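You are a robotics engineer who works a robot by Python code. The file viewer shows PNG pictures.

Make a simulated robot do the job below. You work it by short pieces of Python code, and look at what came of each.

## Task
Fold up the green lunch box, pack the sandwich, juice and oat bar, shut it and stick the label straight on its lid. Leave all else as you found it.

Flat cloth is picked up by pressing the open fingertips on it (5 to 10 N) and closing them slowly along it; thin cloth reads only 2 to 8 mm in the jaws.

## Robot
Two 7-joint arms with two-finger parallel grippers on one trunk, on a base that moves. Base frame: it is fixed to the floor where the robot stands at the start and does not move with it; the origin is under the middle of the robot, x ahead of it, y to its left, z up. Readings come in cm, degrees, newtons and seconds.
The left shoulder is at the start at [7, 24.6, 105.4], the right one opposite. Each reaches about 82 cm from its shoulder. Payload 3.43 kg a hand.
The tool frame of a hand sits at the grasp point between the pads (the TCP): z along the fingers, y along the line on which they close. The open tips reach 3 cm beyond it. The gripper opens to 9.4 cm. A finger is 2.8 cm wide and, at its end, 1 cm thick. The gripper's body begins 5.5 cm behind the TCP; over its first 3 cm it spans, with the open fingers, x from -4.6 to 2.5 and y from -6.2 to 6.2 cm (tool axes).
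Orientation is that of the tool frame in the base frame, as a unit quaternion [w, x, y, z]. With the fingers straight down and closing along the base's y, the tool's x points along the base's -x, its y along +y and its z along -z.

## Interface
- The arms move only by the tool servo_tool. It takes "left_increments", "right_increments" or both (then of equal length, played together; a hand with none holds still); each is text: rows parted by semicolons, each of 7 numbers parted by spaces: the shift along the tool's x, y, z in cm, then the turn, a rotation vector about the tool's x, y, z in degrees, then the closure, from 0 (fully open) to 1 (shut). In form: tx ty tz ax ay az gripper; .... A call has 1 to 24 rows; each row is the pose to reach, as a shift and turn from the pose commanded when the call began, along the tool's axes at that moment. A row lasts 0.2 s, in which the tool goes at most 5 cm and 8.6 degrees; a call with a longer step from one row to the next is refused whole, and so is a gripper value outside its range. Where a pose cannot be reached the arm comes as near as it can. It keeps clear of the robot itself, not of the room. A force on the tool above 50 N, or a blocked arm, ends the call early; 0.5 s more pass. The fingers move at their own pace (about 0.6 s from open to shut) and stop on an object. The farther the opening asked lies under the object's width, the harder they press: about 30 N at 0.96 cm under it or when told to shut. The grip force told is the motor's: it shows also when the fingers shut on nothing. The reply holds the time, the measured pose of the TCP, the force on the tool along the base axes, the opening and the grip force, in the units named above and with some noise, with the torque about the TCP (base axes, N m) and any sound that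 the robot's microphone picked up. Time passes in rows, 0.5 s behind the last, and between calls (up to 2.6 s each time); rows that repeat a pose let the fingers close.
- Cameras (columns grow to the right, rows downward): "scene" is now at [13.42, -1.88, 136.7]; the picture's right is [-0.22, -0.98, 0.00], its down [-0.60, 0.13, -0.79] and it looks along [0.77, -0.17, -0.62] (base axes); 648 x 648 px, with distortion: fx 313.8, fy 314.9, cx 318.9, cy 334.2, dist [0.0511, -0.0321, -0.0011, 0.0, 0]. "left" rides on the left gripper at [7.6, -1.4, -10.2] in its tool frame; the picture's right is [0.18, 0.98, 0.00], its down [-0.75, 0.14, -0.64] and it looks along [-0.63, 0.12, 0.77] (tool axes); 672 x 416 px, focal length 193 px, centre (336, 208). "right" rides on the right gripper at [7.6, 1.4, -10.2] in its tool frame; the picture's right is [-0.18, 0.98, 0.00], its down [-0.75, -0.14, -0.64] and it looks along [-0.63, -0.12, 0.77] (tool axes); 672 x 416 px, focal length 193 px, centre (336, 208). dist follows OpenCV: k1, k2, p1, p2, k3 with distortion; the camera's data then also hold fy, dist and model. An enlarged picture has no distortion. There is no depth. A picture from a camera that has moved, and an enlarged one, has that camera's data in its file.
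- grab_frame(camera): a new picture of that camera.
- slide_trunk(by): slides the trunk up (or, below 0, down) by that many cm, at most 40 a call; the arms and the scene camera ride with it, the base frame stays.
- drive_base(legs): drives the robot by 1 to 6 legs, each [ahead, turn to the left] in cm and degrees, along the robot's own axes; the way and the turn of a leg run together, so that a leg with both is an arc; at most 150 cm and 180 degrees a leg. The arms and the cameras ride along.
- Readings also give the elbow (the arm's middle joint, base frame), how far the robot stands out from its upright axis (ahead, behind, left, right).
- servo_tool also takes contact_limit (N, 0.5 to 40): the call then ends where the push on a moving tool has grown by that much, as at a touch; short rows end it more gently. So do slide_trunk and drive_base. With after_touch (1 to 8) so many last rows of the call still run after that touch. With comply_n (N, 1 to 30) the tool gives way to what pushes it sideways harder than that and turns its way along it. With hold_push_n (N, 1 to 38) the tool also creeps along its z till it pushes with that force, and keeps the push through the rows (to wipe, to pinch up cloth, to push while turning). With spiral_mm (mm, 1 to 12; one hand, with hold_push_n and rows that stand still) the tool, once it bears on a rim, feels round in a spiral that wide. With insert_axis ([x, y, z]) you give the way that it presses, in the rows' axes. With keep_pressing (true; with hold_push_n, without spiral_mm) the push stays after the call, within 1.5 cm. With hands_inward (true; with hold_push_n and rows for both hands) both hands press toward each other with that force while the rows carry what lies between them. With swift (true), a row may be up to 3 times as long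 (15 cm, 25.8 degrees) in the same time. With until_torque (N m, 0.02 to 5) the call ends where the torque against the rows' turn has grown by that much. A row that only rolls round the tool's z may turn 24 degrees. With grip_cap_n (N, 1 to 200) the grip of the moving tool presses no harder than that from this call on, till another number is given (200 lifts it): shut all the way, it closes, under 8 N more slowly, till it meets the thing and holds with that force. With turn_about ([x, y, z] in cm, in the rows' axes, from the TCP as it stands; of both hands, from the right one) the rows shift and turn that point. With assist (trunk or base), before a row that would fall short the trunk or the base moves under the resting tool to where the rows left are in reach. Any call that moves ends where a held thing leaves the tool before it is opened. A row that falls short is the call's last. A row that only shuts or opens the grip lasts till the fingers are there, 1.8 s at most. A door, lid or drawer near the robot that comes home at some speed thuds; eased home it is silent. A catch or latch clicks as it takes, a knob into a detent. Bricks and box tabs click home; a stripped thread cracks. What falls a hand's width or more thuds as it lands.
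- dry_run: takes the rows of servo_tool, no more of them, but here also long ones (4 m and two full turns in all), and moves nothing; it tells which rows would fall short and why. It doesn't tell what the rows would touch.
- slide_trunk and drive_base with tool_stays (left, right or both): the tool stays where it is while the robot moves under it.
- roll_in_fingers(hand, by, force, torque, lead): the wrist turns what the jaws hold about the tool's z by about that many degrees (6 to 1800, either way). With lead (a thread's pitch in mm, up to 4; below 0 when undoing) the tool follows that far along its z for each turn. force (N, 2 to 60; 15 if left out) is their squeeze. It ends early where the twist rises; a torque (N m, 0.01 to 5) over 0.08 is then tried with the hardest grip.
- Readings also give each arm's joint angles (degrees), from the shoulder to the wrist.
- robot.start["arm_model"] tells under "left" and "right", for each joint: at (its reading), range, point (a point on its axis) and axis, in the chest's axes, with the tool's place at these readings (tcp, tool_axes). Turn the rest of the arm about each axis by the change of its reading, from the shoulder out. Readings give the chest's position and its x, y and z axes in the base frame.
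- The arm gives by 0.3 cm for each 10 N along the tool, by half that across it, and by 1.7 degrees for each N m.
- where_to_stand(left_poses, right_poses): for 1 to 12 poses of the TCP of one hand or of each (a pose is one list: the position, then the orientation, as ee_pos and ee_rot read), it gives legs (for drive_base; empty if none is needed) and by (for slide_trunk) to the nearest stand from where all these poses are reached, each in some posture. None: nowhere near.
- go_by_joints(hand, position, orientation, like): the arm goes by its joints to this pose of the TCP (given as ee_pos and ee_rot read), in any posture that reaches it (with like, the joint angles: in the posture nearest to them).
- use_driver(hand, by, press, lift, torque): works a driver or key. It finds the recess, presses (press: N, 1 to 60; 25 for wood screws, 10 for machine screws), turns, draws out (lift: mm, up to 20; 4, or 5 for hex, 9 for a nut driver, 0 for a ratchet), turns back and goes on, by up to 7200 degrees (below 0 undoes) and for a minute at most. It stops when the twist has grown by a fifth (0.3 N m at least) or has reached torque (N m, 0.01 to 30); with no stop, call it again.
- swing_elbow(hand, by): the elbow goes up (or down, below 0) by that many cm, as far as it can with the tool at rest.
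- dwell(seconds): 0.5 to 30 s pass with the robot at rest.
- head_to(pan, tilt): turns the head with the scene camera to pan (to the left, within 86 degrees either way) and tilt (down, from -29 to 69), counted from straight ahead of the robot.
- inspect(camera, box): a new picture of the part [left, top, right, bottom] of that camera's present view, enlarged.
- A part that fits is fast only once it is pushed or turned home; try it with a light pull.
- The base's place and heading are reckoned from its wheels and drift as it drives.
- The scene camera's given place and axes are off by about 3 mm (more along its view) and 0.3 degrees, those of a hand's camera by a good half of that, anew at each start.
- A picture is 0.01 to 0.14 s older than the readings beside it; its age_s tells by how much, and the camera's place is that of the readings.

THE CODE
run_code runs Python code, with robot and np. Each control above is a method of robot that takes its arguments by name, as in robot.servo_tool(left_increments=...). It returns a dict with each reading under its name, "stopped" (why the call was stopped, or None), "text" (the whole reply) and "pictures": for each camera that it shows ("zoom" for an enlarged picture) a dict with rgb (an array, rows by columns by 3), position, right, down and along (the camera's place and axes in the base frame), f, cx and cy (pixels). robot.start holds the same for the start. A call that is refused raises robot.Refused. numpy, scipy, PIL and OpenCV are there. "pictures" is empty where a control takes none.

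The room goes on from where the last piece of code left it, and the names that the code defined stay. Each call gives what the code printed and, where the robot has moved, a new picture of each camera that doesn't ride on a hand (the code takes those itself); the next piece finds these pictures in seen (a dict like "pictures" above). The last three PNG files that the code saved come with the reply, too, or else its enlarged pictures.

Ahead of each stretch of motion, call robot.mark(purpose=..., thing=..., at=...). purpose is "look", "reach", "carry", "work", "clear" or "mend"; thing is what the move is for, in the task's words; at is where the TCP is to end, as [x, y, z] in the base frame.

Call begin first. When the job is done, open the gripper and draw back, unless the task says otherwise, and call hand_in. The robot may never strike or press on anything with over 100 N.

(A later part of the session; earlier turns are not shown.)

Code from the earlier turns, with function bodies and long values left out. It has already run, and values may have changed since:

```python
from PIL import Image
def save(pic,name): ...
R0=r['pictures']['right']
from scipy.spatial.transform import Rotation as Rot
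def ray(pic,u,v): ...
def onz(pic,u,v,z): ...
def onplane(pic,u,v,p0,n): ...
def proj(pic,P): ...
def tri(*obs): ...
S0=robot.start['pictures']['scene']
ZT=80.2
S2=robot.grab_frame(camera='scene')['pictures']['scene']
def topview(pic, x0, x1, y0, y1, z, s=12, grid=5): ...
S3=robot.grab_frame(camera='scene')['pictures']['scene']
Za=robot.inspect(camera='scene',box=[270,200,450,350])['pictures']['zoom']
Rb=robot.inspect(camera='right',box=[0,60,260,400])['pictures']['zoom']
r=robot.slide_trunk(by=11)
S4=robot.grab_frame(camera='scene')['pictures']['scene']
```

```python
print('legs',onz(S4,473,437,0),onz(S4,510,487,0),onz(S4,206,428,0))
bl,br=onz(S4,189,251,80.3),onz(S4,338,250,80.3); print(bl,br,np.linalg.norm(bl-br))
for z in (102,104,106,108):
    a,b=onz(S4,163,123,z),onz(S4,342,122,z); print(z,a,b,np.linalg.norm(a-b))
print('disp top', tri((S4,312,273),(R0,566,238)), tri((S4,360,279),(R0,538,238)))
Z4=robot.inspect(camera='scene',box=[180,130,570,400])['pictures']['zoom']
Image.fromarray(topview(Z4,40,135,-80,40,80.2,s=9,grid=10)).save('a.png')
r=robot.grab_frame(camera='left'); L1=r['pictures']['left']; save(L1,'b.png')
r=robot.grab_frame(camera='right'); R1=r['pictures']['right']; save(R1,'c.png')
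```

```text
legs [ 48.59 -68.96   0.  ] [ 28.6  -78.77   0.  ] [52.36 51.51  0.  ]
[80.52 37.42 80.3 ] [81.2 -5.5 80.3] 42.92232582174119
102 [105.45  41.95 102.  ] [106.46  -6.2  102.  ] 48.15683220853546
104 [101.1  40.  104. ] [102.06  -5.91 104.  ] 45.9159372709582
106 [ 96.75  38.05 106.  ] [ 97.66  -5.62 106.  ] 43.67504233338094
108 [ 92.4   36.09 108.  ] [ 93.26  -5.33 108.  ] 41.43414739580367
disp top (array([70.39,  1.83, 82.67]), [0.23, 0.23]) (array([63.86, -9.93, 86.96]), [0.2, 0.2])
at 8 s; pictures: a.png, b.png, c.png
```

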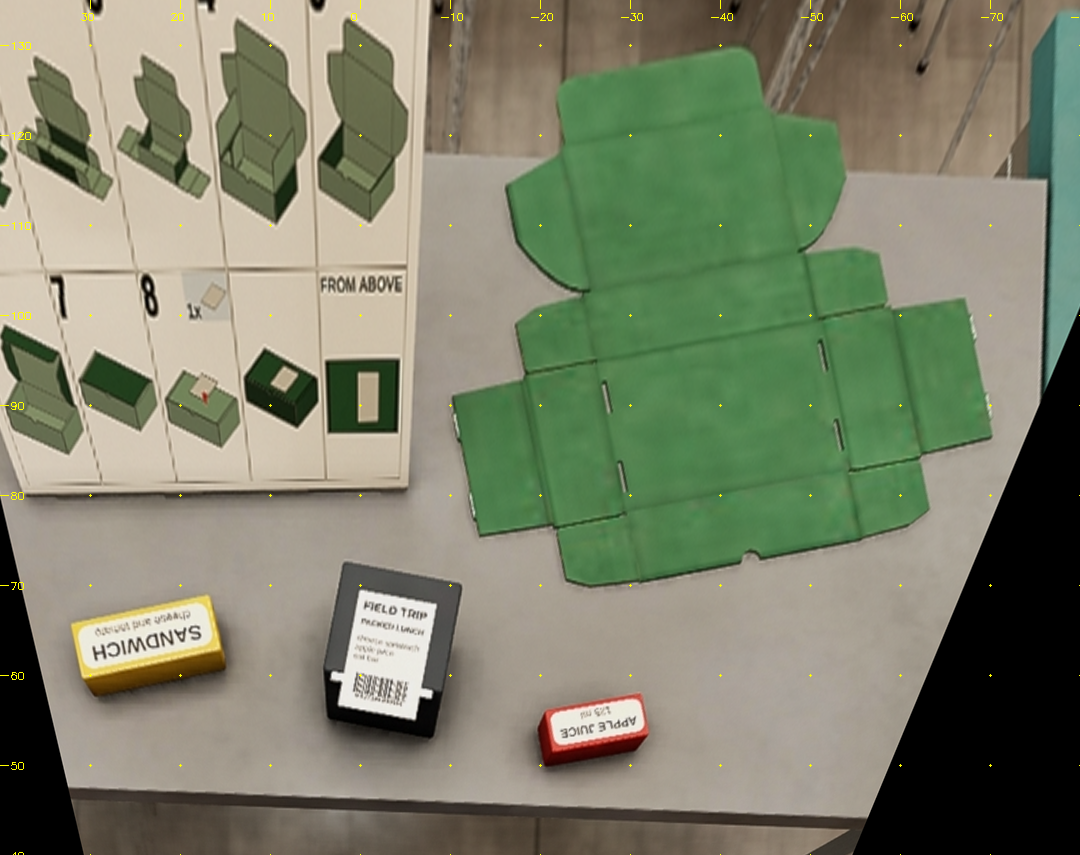

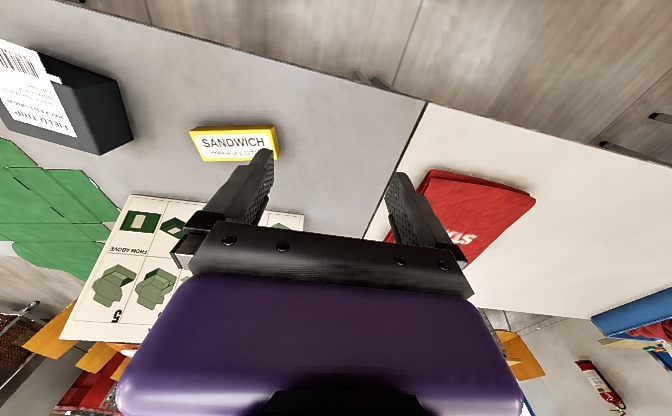

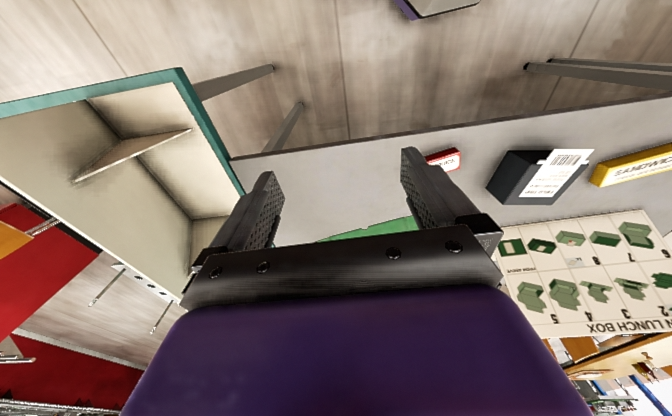

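```python
print(tri((S0,600,248),(R0,126,368)), onplane(S0,600,248,[72,0,0],np.array([1.,0,0])))
top=onplane(S0,600,248,[72,0,0],np.array([1.,0,0]))[2]
if top<108:
    robot.mark(purpose='reach',thing='green lunch box',at=[76,2.6,107.6])
    r=robot.drive_base(legs=[[0,-70],[28.8,0],[18.3,70]]); print(r['text'])
```

```text
(array([  77.87, -101.  ,  100.83]), [3.76, 3.76]) [ 72.   -86.44 104.13]
time: 16.6
left_ee_pos: [75.27, 3.88, 107.65]
left_ee_rot: [0.0, -0.012, 1.0, 0.0]
left_force: [0.0, -0.7, -0.4]
left_moment: [0.0, 0.02, 0.03]
left_opening: 9.42
left_finger_force: 0.1
left_joint angles: [148.9, 50.9, 25.0, 90.1, -28.2, -94.7, 44.4]
left_elbow: [42.14, 9.7, 131.53]
right_ee_pos: [60.25, -81.63, 113.46]
right_ee_rot: [0.001, -0.011, 1.0, 0.0]
right_force: [-1.2, -0.1, 0.5]
right_moment: [0.01, -0.01, 0.01]
right_opening: 9.4
right_finger_force: 0.1
right_joint angles: [121.3, 96.5, 88.7, 115.9, -5.0, -164.1, 96.4]
right_elbow: [32.19, -90.69, 115.89]
trunk travel left (down, up): [-74.3, 9.7]
robot x, y, heading: [24.0, -37.28, 1.3]
stands out: [57.9, 27.2, 53.8, 59.8]
chest position: [24.24, -36.91, 116.37]
chest axes: [[0.9998, 0.0222, -0.0004], [-0.0222, 0.9998, -0.0002], [0.0004, 0.0002, 1.0]]
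head pan, tilt: [0.0, 57.9]
at 17 s; pictures: scene
```

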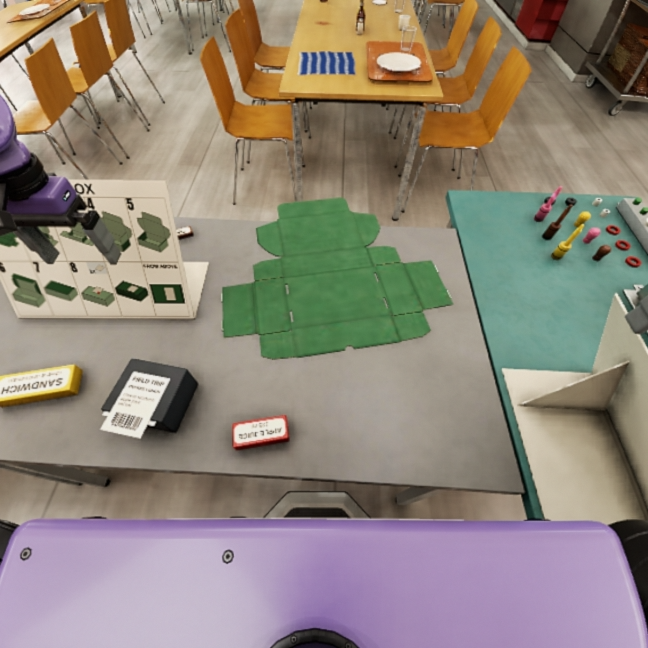

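```python
S5=seen['scene']
Za=robot.inspect(camera='scene',box=[140,195,240,295])['pictures']['zoom']; save(Za,'a.png')
print(onz(S5,192,232,81),onz(S5,178,236,81), 'plate',onz(S5,207,262,80.4),onz(S5,196,318,80.4))
Z5=robot.inspect(camera='scene',box=[212,185,462,370])['pictures']['zoom']; save(Z5,'b.png')
Image.fromarray(topview(Z5,65,135,-75,-5,80.4,s=14)).save('c.png')
```

```text
[111.01   2.74  81.  ] [109.15   6.4   81.  ] plate [99.64 -3.85 80.4 ] [80.6  -5.09 80.4 ]
at 17 s; pictures: a.png, b.png, c.png
```

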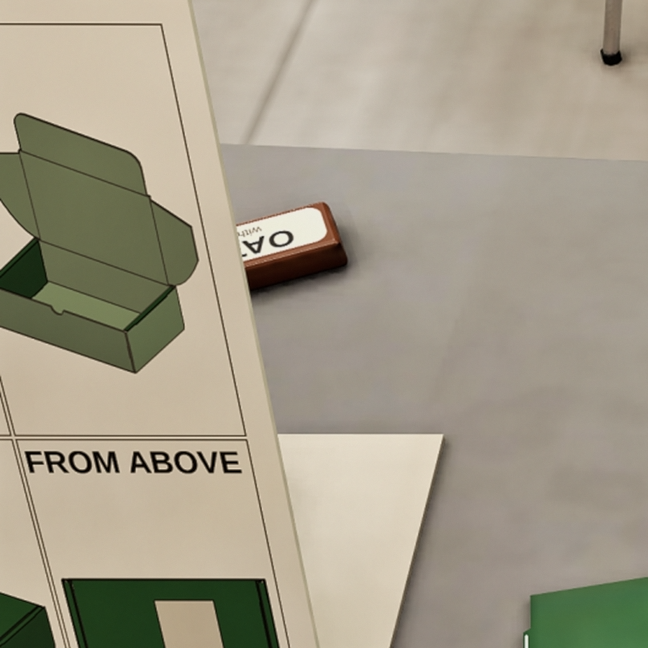

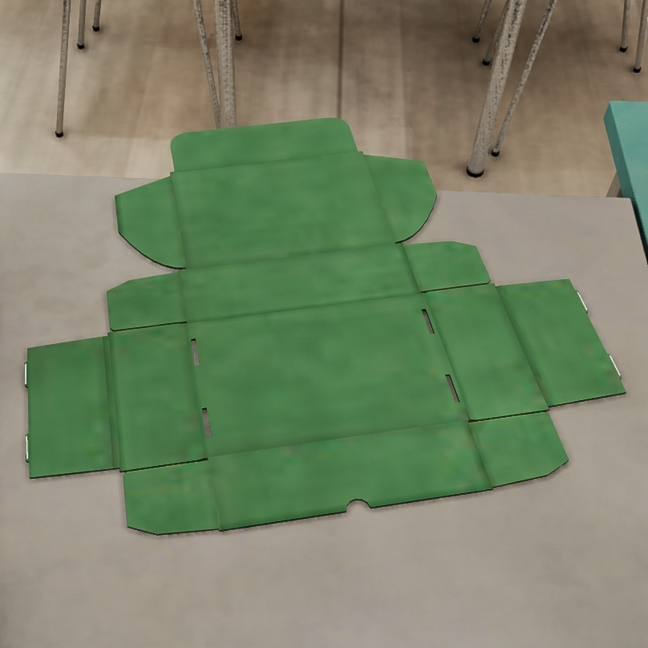

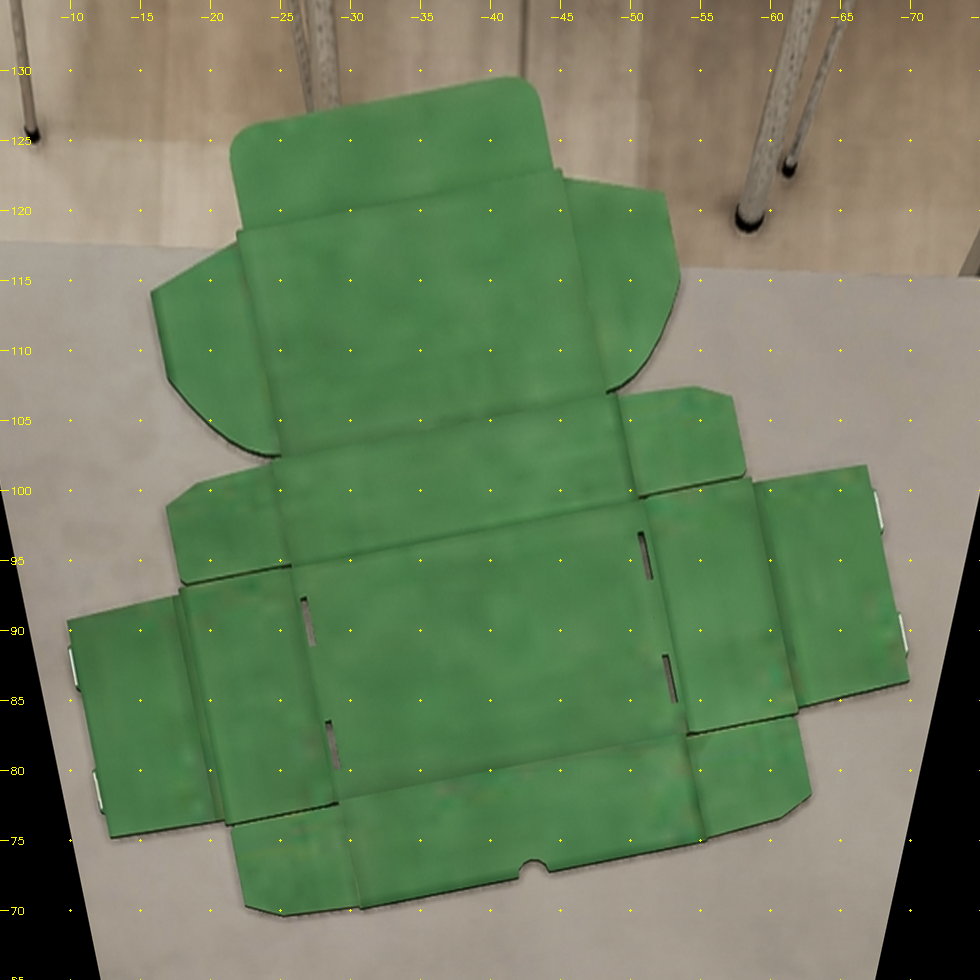

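```python
def unit(a): a=np.asarray(a,float); return a/np.linalg.norm(a)
def q2R(q): return Rot.from_quat([q[1],q[2],q[3],q[0]]).as_matrix()
def R2q(R): x,y,z,w=Rot.from_matrix(R).as_quat(); return [w,x,y,z]
def rv(axis,deg): return Rot.from_rotvec(unit(axis)*np.radians(deg)).as_matrix()
def Rzy(z,y):
    z=unit(z); y=np.asarray(y,float); y=unit(y-z*(y@z)); return np.stack([np.cross(y,z),y,z],1)
def Rzx(z,x):
    z=unit(z); x=np.asarray(x,float); x=unit(x-z*(x@z)); return np.stack([x,np.cross(z,x),z],1)
W=np.array([0,0,1.])
LAST={'r':r}; CMD={}; GR={'left':0.,'right':0.}
def meas(h,r=None):
    r=r or LAST['r']; return np.array(r[h+'_ee_pos'],float),q2R(r[h+'_ee_rot'])
def sync(*hs):
    for h in (hs or ('left','right')): CMD[h]=meas(h)
def upd(r,resync=True):
    LAST['r']=r
    if resync: sync()
    return r
def show(r=None,hs=('left','right')):
    r=r or LAST['r']
    extra=[l for l in r['text'].split('\n') if not any(l.startswith(k) for k in ('left_','right_','time','trunk travel','robot x','stands','chest','head pan'))]
    print('t',r['time'],'stopped:',r['stopped'],extra)
    for h in hs:
        print(' ',h,'p',np.array(r[h+'_ee_pos']),'F',np.array(r[h+'_force']),'M',np.array(r[h+'_moment']),'open',r[h+'_opening'],'gf',r[h+'_finger_force'],'elb',np.array(r[h+'_elbow']),'q',np.round(r[h+'_joint angles']).astype(int))
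def rowstr(h,poses):
    p0,R0_=CMD[h]; out=[]
    for p,R,g in poses:
        t=R0_.T@(np.asarray(p)-p0); a=np.degrees(Rot.from_matrix(R0_.T@R).as_rotvec())
        out.append(' '.join('%.3f'%x for x in [*t,*a,min(1,max(0,g))]))
    return '; '.join(out)
def G(o): return 1-o/9.4
def cost(a,b,v,w): return max(np.linalg.norm(a[0]-b[0])/v,np.degrees(Rot.from_matrix(a[1].T@b[1]).magnitude())/w,1e-3)
def lerp(a,b,s): return (a[0]+(b[0]-a[0])*s, a[1]@Rot.from_rotvec(s*Rot.from_matrix(a[1].T@b[1]).as_rotvec()).as_matrix(), a[2]+(b[2]-a[2])*s)
def fill(h,wps):
    cur=(CMD[h][0],CMD[h][1],GR[h]); out=[cur]
    for w_ in wps:
        w_=tuple(w_)+(None,)*(3-len(w_))
        cur=(cur[0] if w_[0] is None else np.asarray(w_[0],float),cur[1] if w_[1] is None else w_[1],cur[2] if w_[2] is None else w_[2]); out.append(cur)
    return out
def sample(pts,n,v,w,ease=1.5,cs=None):
    c=np.concatenate([[0],np.cumsum(cs if cs is not None else [cost(a,b,v,w) for a,b in zip(pts,pts[1:])])])
    k=np.arange(n)+.5; sp=np.minimum(1,np.minimum(k,n-k)/ease) if ease else np.ones(n); s=np.cumsum(sp)/sp.sum()*c[-1]
    out=[]
    for x in s:
        i=min(np.searchsorted(c,x,side='right')-1,len(pts)-2); out.append(lerp(pts[i],pts[i+1],min(1,(x-c[i])/(c[i+1]-c[i]))))
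    return out
def plan(left=None,right=None,v=4.2,w=7.8,ease=1.5,n=None,together=False):
    P={h:fill(h,x) for h,x in (('left',left),('right',right)) if x is not None}
    cs={h:[cost(a,b,v,w) for a,b in zip(p,p[1:])] for h,p in P.items()}
    if together:
        m=np.max([cs[h] for h in P],0); cs={h:m for h in P}
    N=max(n or 1,int(np.ceil(max(sum(c) for c in cs.values())+(ease+0.2 if ease else -1e-6))))
    return {h:sample(p,N,v,w,ease,cs[h]) for h,p in P.items()}
def play(rows,quiet=False,**kw):
    N=len(next(iter(rows.values()))); k=int(np.ceil(N/24)); b=np.linspace(0,N,k+1).round().astype(int)
    for i,j in zip(b,b[1:]):
        r=robot.servo_tool(**{h+'_increments':rowstr(h,x[i:j]) for h,x in rows.items()},**kw); LAST['r']=r
        for h,x in rows.items():
            CMD[h]=x[j-1][:2]; GR[h]=x[j-1][2]
            p,R=meas(h); e=np.linalg.norm(p-CMD[h][0]); ea=np.degrees(Rot.from_matrix(R.T@CMD[h][1]).magnitude())
            if r['stopped'] or any(kw.get(z) for z in ('hold_push_n','comply_n','assist')): sync(h)
            elif e>0.6 or ea>2.5: print('!! off',h,round(e,2),round(ea,1))
        if r['stopped']: break
    if not quiet: show(r,tuple(rows))
    return r
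def move(left=None,right=None,v=4.2,w=7.8,ease=1.5,n=None,hold=0,together=False,**kw):
    rows=plan(left,right,v,w,ease,n,together)
    for h in rows: rows[h]=rows[h]+[rows[h][-1]]*hold
    return play(rows,**kw)
def dry(left=None,right=None):
    a={h+'_increments':rowstr(h,fill(h,x)[1:]) for h,x in (('left',left),('right',right)) if x is not None}
    r=robot.dry_run(**a); print(r['text']); return r
def grab(c): return robot.grab_frame(camera=c)['pictures'][c]
def zoom(c,box): return robot.inspect(camera=c,box=[int(x) for x in box])['pictures']['zoom']
def zoomat(c,P,half):
    pic=grab(c); u,v=proj(pic,P); h,w=pic['rgb'].shape[:2]; hx=half*w/h
    u=min(max(u,hx),w-hx); v=min(max(v,half),h-half)
    return zoom(c,[u-hx,v-half,u+hx,v+half])
sync()
# blank frame
class Fr:
    def __init__(s,x,y,ang,z): s.o=np.array([x,y,z],float); s.ang=ang; a=np.radians(ang); s.u=np.array([np.cos(a),np.sin(a),0]); s.v=np.array([-np.sin(a),np.cos(a),0])
    def __call__(s,u,v,w=0): return s.o+s.u*u+s.v*v+W*w
    def d(s,u,v,w=0): return s.u*u+s.v*v+W*w
    def inv(s,P): P=np.asarray(P)-s.o; return np.array([P@s.u,P@s.v,P[2]])
B=Fr(88.6,-39.96,11.03,80.1)
def tv(u,v): return B.inv([135-(v+.5)/14,-5-(u+.5)/14,80.4])[:2]
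for n_,pt in dict(fedgeL=(360,909),fedgeR=(706,841),notchL=(519,878),notchR=(549,872),fhL=(338,802),fhR=(688,734),bhL=(292,565),bhR=(640,497),earFL=(246,906),earFR=(811,796),earFLr=(231,828),
   wingLf=(226,824),wingLb=(179,589),inLf=(111,838),inLb=(68,620),wingRf=(798,713),wingRb=(752,478),inRf=(909,681),inRb=(866,465),lidhL=(280,456),lidhR=(606,392),lidtL=(237,232),lidtR=(562,169),
   flapL1=(151,292),flapL2=(168,380),flapR1=(665,192),flapR2=(680,282),tuckL=(262,124),tuckR=(505,77),slotL1=(304,597),slotL2=(312,645),slotL3=(328,720),slotL4=(337,767),slotR1=(642,532),slotR4=(674,702),earBL=(167,506),earBR=(732,397),tabL=(69,648),tabL2=(77,688)).items(): print(n_,tv(*pt))
```

```text
fedgeL [-16.46  12.59]
fedgeR [-16.42 -12.6 ]
notchL [-16.46   1.02]
notchR [-16.45  -1.16]
fhL [-8.66 12.67]
fhR [ -8.67 -12.8 ]
bhL [ 8.59 12.66]
bhR [  8.6  -12.67]
earFL [-14.69  20.54]
earFR [-14.7  -20.57]
earFLr [-9.02 20.53]
wingLf [-8.67 20.82]
wingLb [ 8.45 20.91]
inLf [-8.08 29.08]
inLb [ 7.79 29.11]
wingRf [ -8.7  -20.79]
wingRb [  8.4  -20.78]
inRf [ -7.98 -29.01]
inRb [  7.75 -28.95]
lidhL [16.39 12.01]
lidhR [ 16.43 -11.72]
lidtL [32.69 11.96]
lidtR [ 32.66 -11.68]
flapL1 [29.65 18.81]
flapL2 [23.25 18.82]
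flapR1 [ 29.64 -18.59]
flapR2 [ 23.13 -18.41]
tuckL [39.92  8.73]
tuckR [39.89 -8.94]
slotL1 [ 6.18 12.25]
slotL2 [ 2.71 12.35]
slotL3 [-2.77 12.25]
slotL4 [-6.19 12.26]
slotR1 [  6.12 -12.33]
slotR4 [ -6.24 -12.25]
earBL [14.43 20.62]
earBR [ 14.35 -20.49]
tabL [ 5.82 29.43]
tabL2 [ 2.9  29.41]
at 17 s; pictures: none, as the robot has not moved
```

```python
def at(P,R,t): return np.asarray(P,float)-R@np.asarray(t,float)
def sd(a): return np.sin(np.radians(a))
def cd(a): return np.cos(np.radians(a))
RH=Rzx(B.d(0,-sd(30),-cd(30)),-B.u); tH=[0,1,3]
def RF(lean): return Rzx(B.d(sd(lean),0,-cd(lean)),-B.v)
tP=[0,4.7,3]
Lw=[(at(B(-1,8,9),RH,tH),RH,1),(at(B(1,6.5,1.3),RH,tH),RH,1)]
Rw=[(at(B(-17.5,-5,9),RF(3),tP),RF(3),0),(at(B(-17.4,-3.2,1.2),RF(3),tP),RF(3),0)]
d=dry(left=Lw,right=Rw)
print(Lw[-1][0],Rw[-1][0])
```

```text
every row is in reach
[ 88.22 -32.77  84.5 ] [ 76.59 -45.56  84.54]
at 17 s; pictures: scene
```

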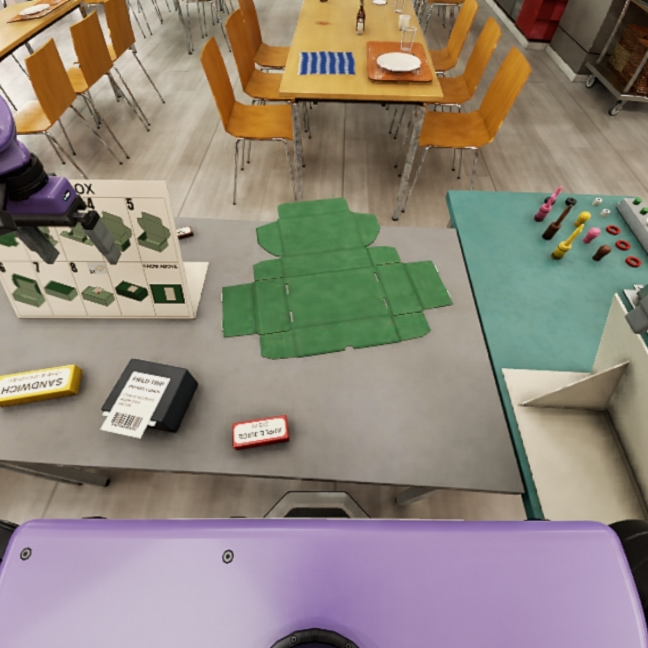

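```python
robot.mark(purpose='reach',thing='green lunch box: front wall',at=list(Rw[-1][0]))
r=move(left=Lw,right=Rw,together=True)
R2=grab('right'); L2=grab('left')
save(zoomat('right',B(-16.5,-3,0),50),'a.png'); save(R2,'b.png'); save(L2,'c.png')
```

```text
t 20.6 stopped: None ["left joints allow a turn about the tool's z of: [230.0, -150.0]", "right joints allow a turn about the tool's z of: [250.0, -160.0]"]
  left p [ 88.17 -33.1   84.47] F [0.3 0.  0.4] M [-0.02 -0.01 -0.04] open 0.01 gf 23.6 elb [ 59.47  -9.35 115.31] q [ 92   9  51  51 -17 -52  39]
  right p [ 76.38 -45.67  84.53] F [1.  0.6 0.8] M [-0.01 -0.01  0.02] open 9.4 gf 0.0 elb [ 58.11 -73.21 112.71] q [ 83  30  78  91 -73 -87 -12]
at 21 s; pictures: scene, a.png, b.png, c.png
```

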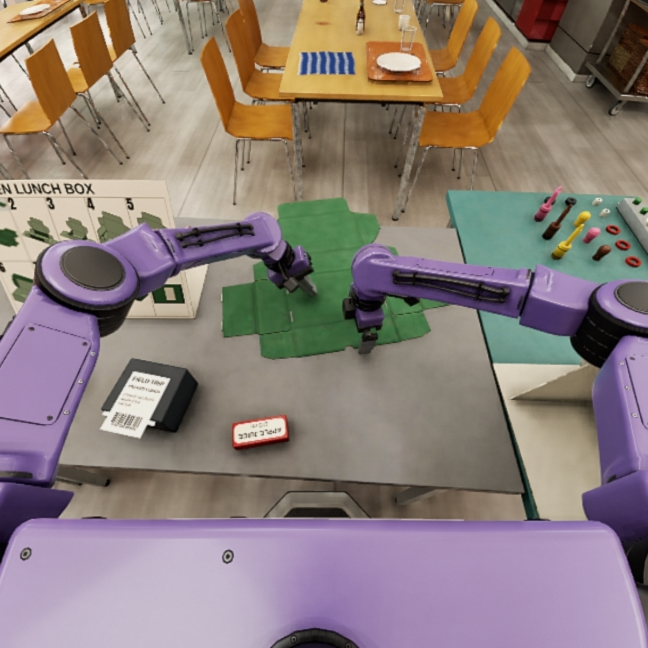

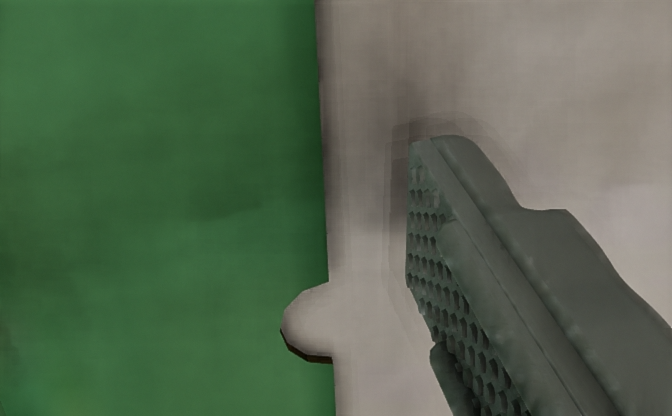

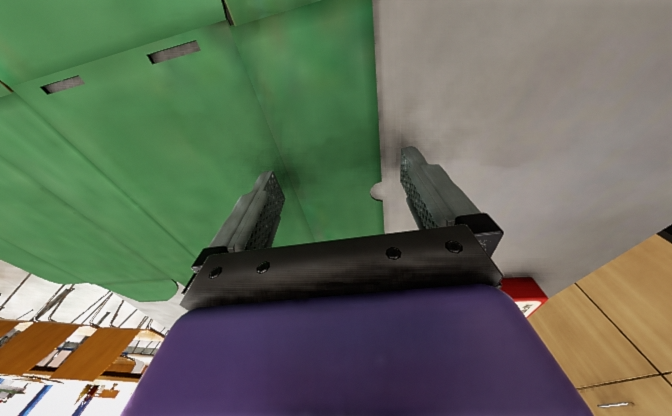

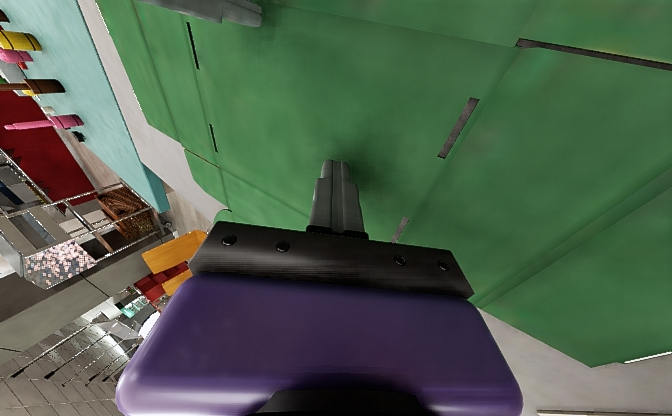

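```python
sync()
Rz=zoomat('right',B(-16.5,-3,0),50)
for o in [((Rz,330,281),(Z5,370,506)),((Rz,333,357),(Z5,346,511)),((L2,517,43),(Z5,207,459)),((R2,229,25),(Z5,469,421)),((L2,474,100),(Z5,205,408)),((R2,199,46),(Z5,455,401)),((L2,191,22),(R2,199,46))]:
    P,e=tri(*o); print(B.inv(P),e)
for z in (80.2,80.4,80.6): print(z,B.inv(onz(Rz,330,281,z)),B.inv(onz(Rz,316,5,z)),B.inv(onz(R2,229,25,z)),B.inv(onz(L2,517,43,z)))
p,R=meas('right'); print('pad corners',[ (proj(Rz,p+R@np.array(t))) for t in ([1.4,4.7,3],[-1.4,4.7,3],[1.4,5.7,3])], B.inv(p+R@np.array(tP)))
```

```text
[-16.22  -1.3    0.02] [0.1, 0.1]
[-16.23   0.92  -0.22] [0.1, 0.1]
[-8.34 12.41 -0.43] [0.3, 0.3]
[ -8.19 -13.03  -0.43] [0.03, 0.03]
[-6.12 11.83  4.59] [0.42, 0.42]
[ -5.49 -12.54  -0.81] [0.09, 0.09]
[ -5.95 -12.48  -0.36] [0.07, 0.07]
80.2 [-16.28  -1.43   0.1 ] [-16.25  -6.84   0.1 ] [ -8.4  -12.93   0.1 ] [-8.31 12.07  0.1 ]
80.4 [-16.26  -1.56   0.3 ] [-16.23  -6.9    0.3 ] [ -8.49 -12.9    0.3 ] [-8.29 12.05  0.3 ]
80.6 [-16.24  -1.69   0.5 ] [-16.21  -6.95   0.5 ] [ -8.58 -12.87   0.5 ] [-8.27 12.03  0.5 ]
pad corners [array([412.88, 144.18]), array([408.41, 283.39]), array([474.12, 133.51])] [-17.63  -3.27   1.19]
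at 21 s; pictures: 051_zoom.png
```

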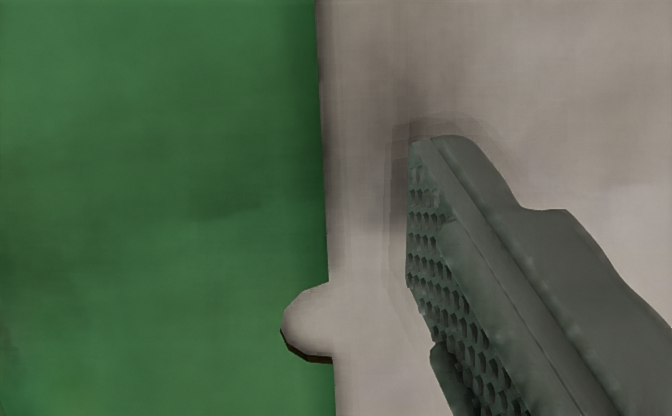

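```python
def press(h,n=15,rows=9,keep=True,axis=-W,quiet=False):
    p,R=CMD[h]; kw=dict(hold_push_n=n)
    if keep: kw['keep_pressing']=True
    if axis is not None: kw['insert_axis']=[float(x) for x in R.T@axis]
    return play({h:[(p,R,GR[h])]*rows},quiet=quiet,**kw)
def touch(h,d,dist,step=0.1,lim=2.0,quiet=False,**kw):
    p,R=CMD[h]; n=int(np.ceil(dist/step)); d=unit(d)
    return play({h:[(p+d*dist*(i+1)/n,R,GR[h]) for i in range(n)]},contact_limit=lim,quiet=quiet,**kw)
def tp(h,t): p,R=meas(h); return p+R@np.asarray(t,float)
robot.mark(purpose='work',thing='green lunch box: hold the floor panel',at=list(CMD['left'][0]-1.4*W))
try:
    r=press('left',15)
except robot.Refused as e:
    print('refused',e); r=press('left',15,axis=None)
print(B.inv(tp('left',tH)))
robot.mark(purpose='reach',thing='green lunch box: front wall',at=list(CMD['right'][0]-1.5*W+1.3*B.u))
p,R=CMD['right']
rows=[(p-0.5*W+0.3*B.u,R,0),(p-0.9*W+0.6*B.u,R,0)]+[(p-(0.9+0.08*i)*W+0.6*B.u,R,0) for i in range(1,16)]
r=play({'right':rows},contact_limit=2.0); show(r,('left',))
print(B.inv(tp('right',tP)),B.inv(tp('right',[0,5.7,3])))
```

```text
t 22.5 stopped: None ["left joints allow a turn about the tool's z of: [220.0, -150.0]"]
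  left p [ 88.32 -33.    83.28] F [ 1.1  0.4 15.6] M [-0.1  -0.04 -0.06] open 0.01 gf 23.3 elb [ 59.55 -10.02 114.33] q [ 90   8  51  49 -17 -51  37]
[1.07 6.23 0.09]
t 25.0 stopped: stopped in row 10 (right hand): the force on the tool changed by as much as was asked; the commanded pose now lies on the row's line, as far along as the tool got ["right joints allow a turn about the tool's z of: [250.0, -160.0]", "stopped in row 10 (right hand): the force on the tool changed by as much as was asked; the commanded pose now lies on the row's line, as far along as the tool got"]
  right p [ 76.86 -45.55  83.24] F [1.5 0.5 1.6] M [ 0.01 -0.02 -0.03] open 9.39 gf 0.0 elb [ 58.41 -72.45 112.08] q [ 82  29  77  88 -74 -85 -14]
t 25.0 stopped: stopped in row 10 (right hand): the force on the tool changed by as much as was asked; the commanded pose now lies on the row's line, as far along as the tool got ["right joints allow a turn about the tool's z of: [250.0, -160.0]", "stopped in row 10 (right hand): the force on the tool changed by as much as was asked; the commanded pose now lies on the row's line, as far along as the tool got"]
  left p [ 88.32 -33.    83.28] F [-0.2  0.1 15.1] M [-0.06  0.    0.  ] open 0.01 gf 23.5 elb [ 59.55 -10.02 114.33] q [ 90   8  51  49 -17 -51  37]
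[-17.13  -3.24  -0.1 ] [-18.13  -3.24  -0.15]
at 25 s; pictures: scene
```

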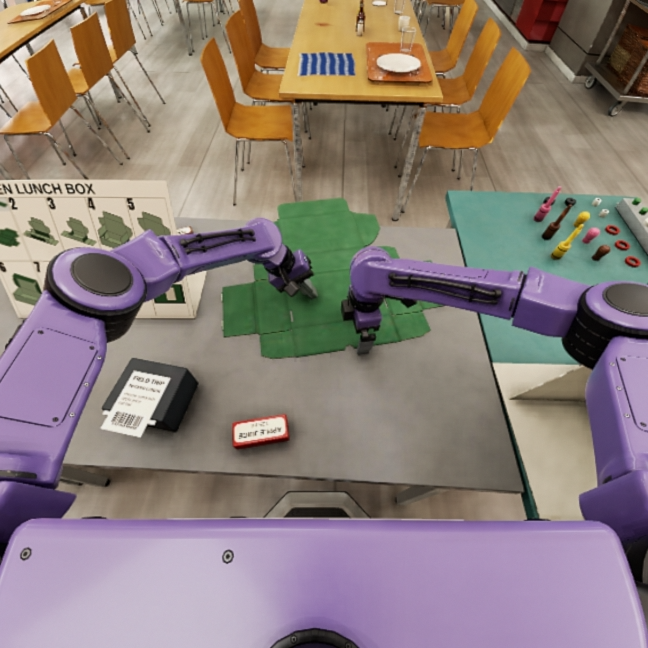

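```python
ZT=80.0; B.o[2]=ZT
p,R=CMD['right']
rows=[(p+0.03*W+B.u*s,R,0) for s in [0.25,0.5]+list(np.arange(0.58,1.5,0.08))]
r=play({'right':rows},contact_limit=4.5); show(r,('left',))
print(B.inv(tp('right',tP)))
save(zoomat('right',B(-16.5,-3,0),40),'a.png')
```

```text
t 27.5 stopped: stopped in row 10 (right hand): the force on the tool changed by as much as was asked; the commanded pose now lies on the row's line, as far along as the tool got ["right joints allow a turn about the tool's z of: [250.0, -160.0]", "stopped in row 10 (right hand): the force on the tool changed by as much as was asked; the commanded pose now lies on the row's line, as far along as the tool got"]
  right p [ 77.71 -45.35  83.38] F [-1.1  0.1  0.6] M [-0.01  0.03  0.02] open 9.4 gf 0.0 elb [ 58.6  -72.2  112.15] q [ 82  28  77  86 -73 -85 -15]
t 27.5 stopped: stopped in row 10 (right hand): the force on the tool changed by as much as was asked; the commanded pose now lies on the row's line, as far along as the tool got ["right joints allow a turn about the tool's z of: [250.0, -160.0]", "stopped in row 10 (right hand): the force on the tool changed by as much as was asked; the commanded pose now lies on the row's line, as far along as the tool got"]
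  left p [ 88.32 -33.01  83.28] F [-0.8 -0.3 15.5] M [-0.08  0.02  0.01] open 0.01 gf 23.2 elb [ 59.66  -9.7  114.13] q [ 90   8  51  49 -17 -51  37]
[-16.26  -3.2    0.14]
at 28 s; pictures: scene, a.png
```

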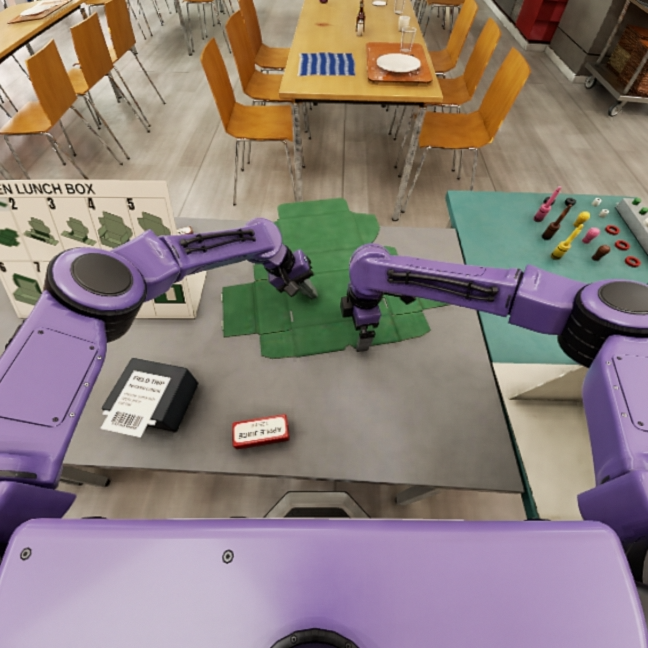

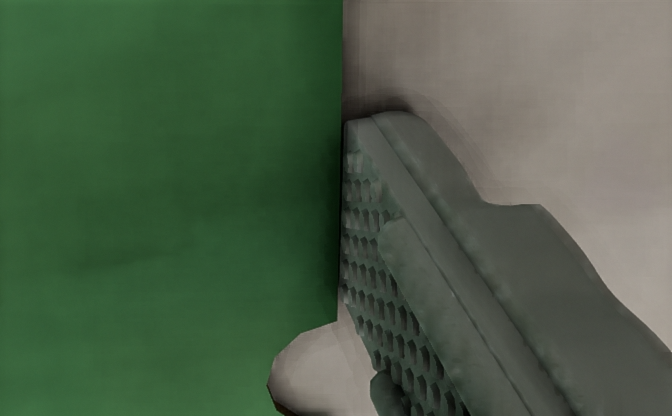

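```python
robot.mark(purpose='work',thing='green lunch box: fold up the front wall',at=list(at(B(-13.8,-3.2,5.5),RF(3),tP)))
uh=-8.35; Rr=7.91-0.2; R=CMD['right'][1]
def fw(phi,Rr=Rr,lean=None,v=-3.2):
    R_=R if lean is None else RF(lean)
    return (at(B(uh-Rr*cd(phi),v,0.07+Rr*sd(phi)),R_,tP),R_,0)
rows=[(at(B(-16.24,-3.2,0.06),R,tP),R,0),fw(0),fw(0)]+[fw(a) for a in (2,5,9,14,20,26,32,38,43,46,46,46)]
r=play({'right':rows}); show(r,('left',))
print(B.inv(tp('right',tP)))
save(grab('right'),'a.png'); save(zoomat('scene',B(-8,0,0),90),'b.png')
```

```text
t 31.4 stopped: None ["right joints allow a turn about the tool's z of: [240.0, -160.0]"]
  right p [ 80.39 -44.82  88.71] F [ 0.5  0.1 -0.5] M [-0.01  0.03  0.02] open 9.4 gf 0.1 elb [ 59.29 -71.   114.76] q [ 88  26  79  81 -66 -91 -16]
t 31.4 stopped: None ["right joints allow a turn about the tool's z of: [240.0, -160.0]"]
  left p [ 88.35 -33.    83.28] F [-1.1  0.4 14.7] M [-0.08 -0.02  0.  ] open 0.01 gf 23.2 elb [ 59.44  -9.99 114.39] q [ 90   8  51  49 -17 -51  37]
[-13.52  -3.18   5.47]
at 31 s; pictures: scene, a.png, b.png
```

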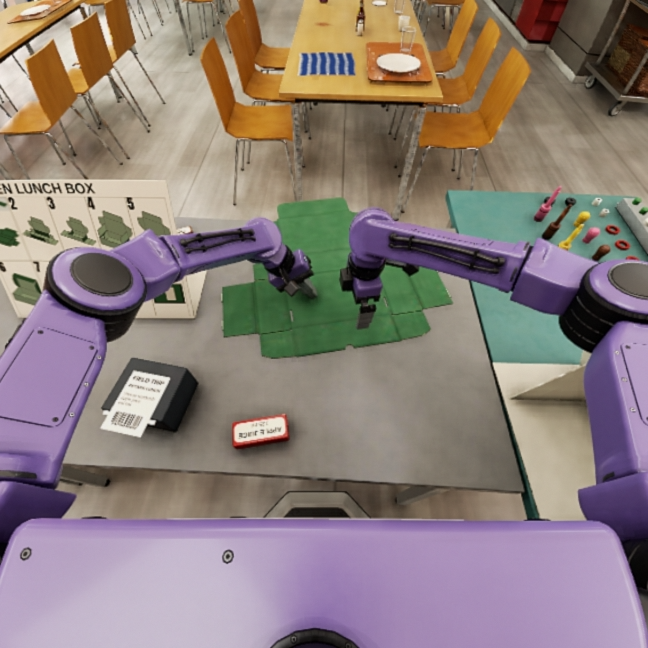

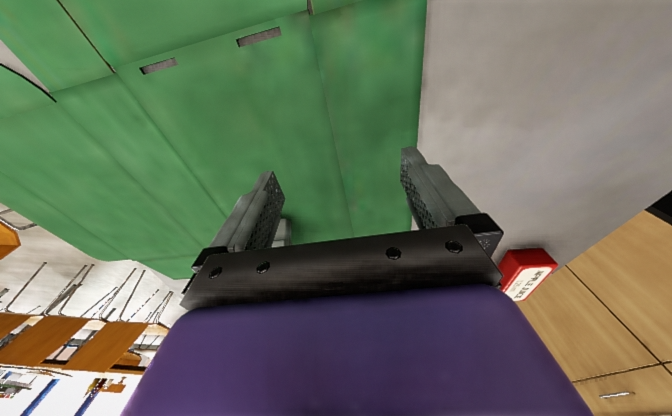

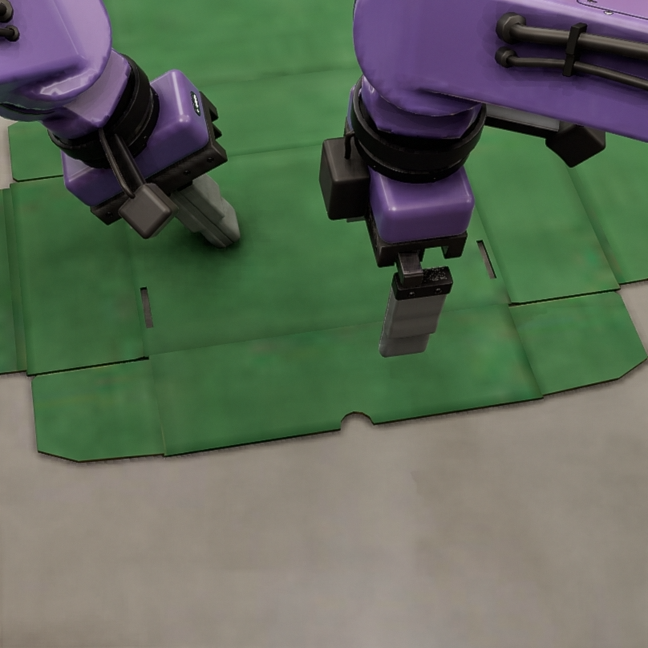

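```python
Z6=zoom('scene',[212,185,462,370])
a=topview(Z5,65,100,-70,-15,80.3,s=18); b=topview(Z6,65,100,-70,-15,80.3,s=18)
Image.fromarray(np.concatenate([a,b],0)).save('a.png')
R3=grab('right'); L3=grab('left')
Lz=zoom('left',[400,0,672,168]); save(Lz,'b.png')
Rz3=zoom('right',[230,0,500,167]); save(Rz3,'c.png')
print(B.inv(onz(R3,426,5,80.25)),B.inv(onz(R3,418,140,80.25)),B.inv(onz(R3,311,14,80.25)))
```

```text
[-16.18 -11.88   0.25] [-16.37  -2.73   0.25] [ -8.58 -12.94   0.25]
at 31 s; pictures: a.png, b.png, c.png
```

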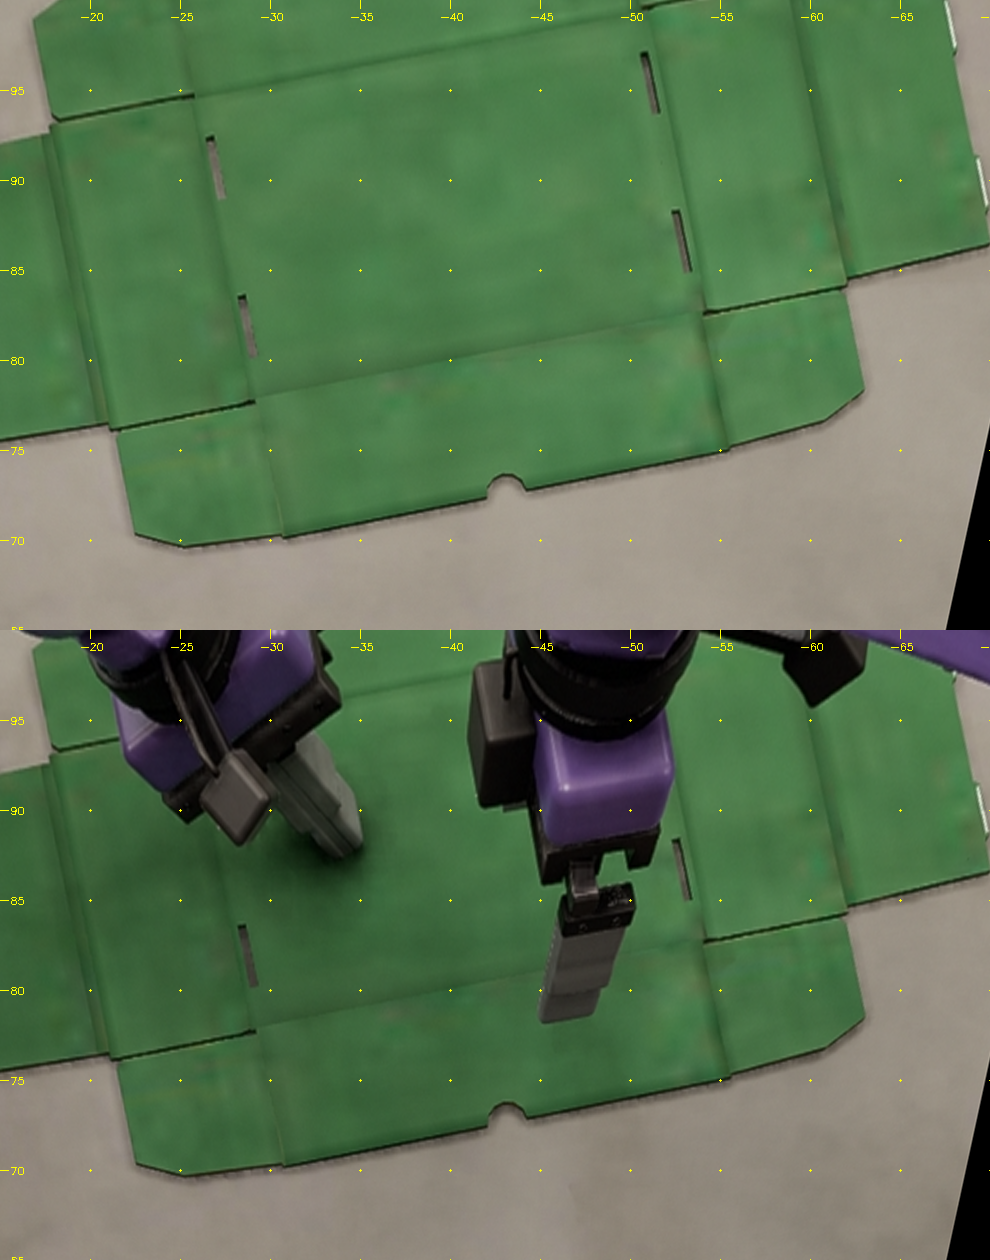

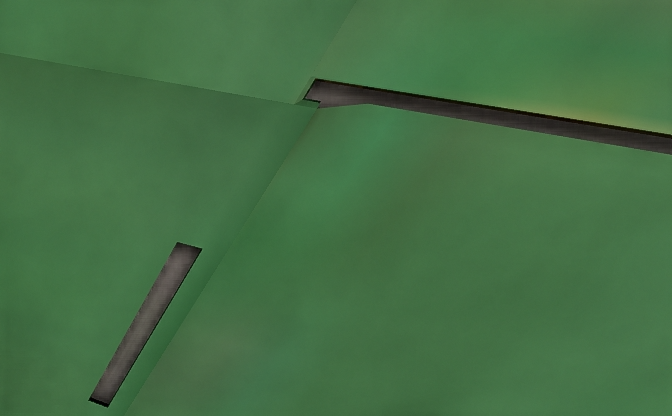

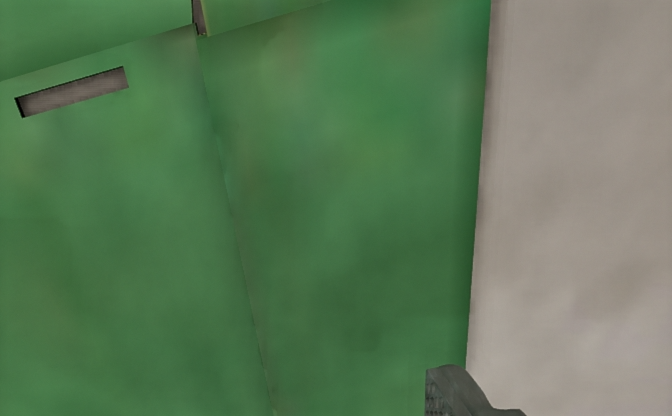

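```python
sync('right')
robot.mark(purpose='mend',thing='green lunch box: front wall',at=list(at(B(-16.3,-3.2,0.03),RF(2.3),tP)))
R=RF(2.3)
r=move(right=[(at(B(-16.6,-3.2,2.0),R,tP),R,0),(at(B(-16.6,-3.2,0.3),R,tP),R,0)],v=2.5,quiet=True)
print(B.inv(tp('right',tP)))
e=B.inv(tp('right',tP)); p,R=CMD['right']
ax=[float(x) for x in R.T@B.u]
p1=p+W*(0.02-e[2])+B.u*(-16.35-e[0])
r=play({'right':[(p1,R,0)]*2}); print(B.inv(tp('right',tP)))
r=play({'right':[(p1,R,0)]*5},hold_push_n=8,insert_axis=ax,keep_pressing=True); print(B.inv(tp('right',tP))); show(r,('left',))
save(zoomat('right',tp('right',tP),30),'a.png')
```

```text
[-16.52  -3.27   0.41]
t 33.7 stopped: None ["right joints allow a turn about the tool's z of: [250.0, -160.0]"]
  right p [ 77.48 -45.39  83.21] F [-0.7  0.3  2.3] M [-0.01  0.13 -0.03] open 9.4 gf 0.1 elb [ 58.82 -71.89 112.28] q [ 82  28  77  85 -73 -85 -16]
[-16.53  -3.23   0.03]
t 34.9 stopped: None ["right joints allow a turn about the tool's z of: [250.0, -160.0]"]
  right p [ 77.79 -45.31  83.19] F [-3.2 -1.1  1.1] M [-0.04  0.13  0.03] open 9.4 gf 0.0 elb [ 58.87 -71.19 112.19] q [ 82  27  77  84 -72 -85 -17]
[-16.23  -3.23   0.03]
t 34.9 stopped: None ["right joints allow a turn about the tool's z of: [250.0, -160.0]"]
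  left p [ 88.35 -33.    83.29] F [ 1.1  0.9 14.3] M [-0.11 -0.02 -0.01] open 0.01 gf 23.3 elb [ 59.78  -9.81 114.35] q [ 89   8  51  48 -17 -51  37]
at 35 s; pictures: scene, a.png
```

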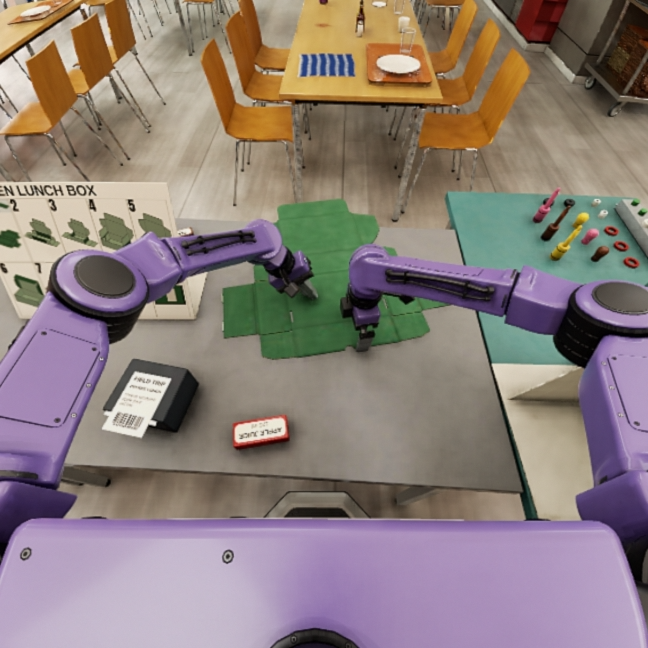

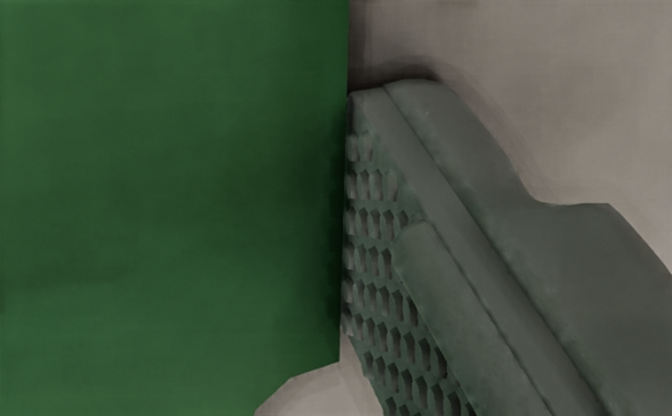

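```python
p,R=CMD['right']
r=play({'right':[(p,R,0)]*3+[(p+W*h_,R,0) for h_ in (0.2,0.6,1.0,1.0,1.0,1.0)]},hold_push_n=8,insert_axis=ax,keep_pressing=True); print(B.inv(tp('right',tP))); show(r,('left',))
save(zoomat('right',tp('right',tP),30),'a.png'); save(zoomat('scene',B(-12,0,0),60),'b.png')
```

```text
t 36.9 stopped: None ["right joints allow a turn about the tool's z of: [250.0, -160.0]"]
  right p [ 77.93 -45.35  83.96] F [-5.9 -2.8 -1.5] M [-0.1   0.1   0.06] open 9.4 gf 0.1 elb [ 58.78 -71.3  112.63] q [ 83  27  77  84 -71 -86 -16]
[-16.09  -3.31   0.79]
t 36.9 stopped: None ["right joints allow a turn about the tool's z of: [250.0, -160.0]"]
  left p [ 88.31 -33.04  83.18] F [ 1.3  1.2 15.4] M [-0.08 -0.04  0.05] open 0.01 gf 23.0 elb [ 59.78  -9.81 114.35] q [ 89   8  51  48 -17 -51  37]
at 37 s; pictures: scene, a.png, b.png
```

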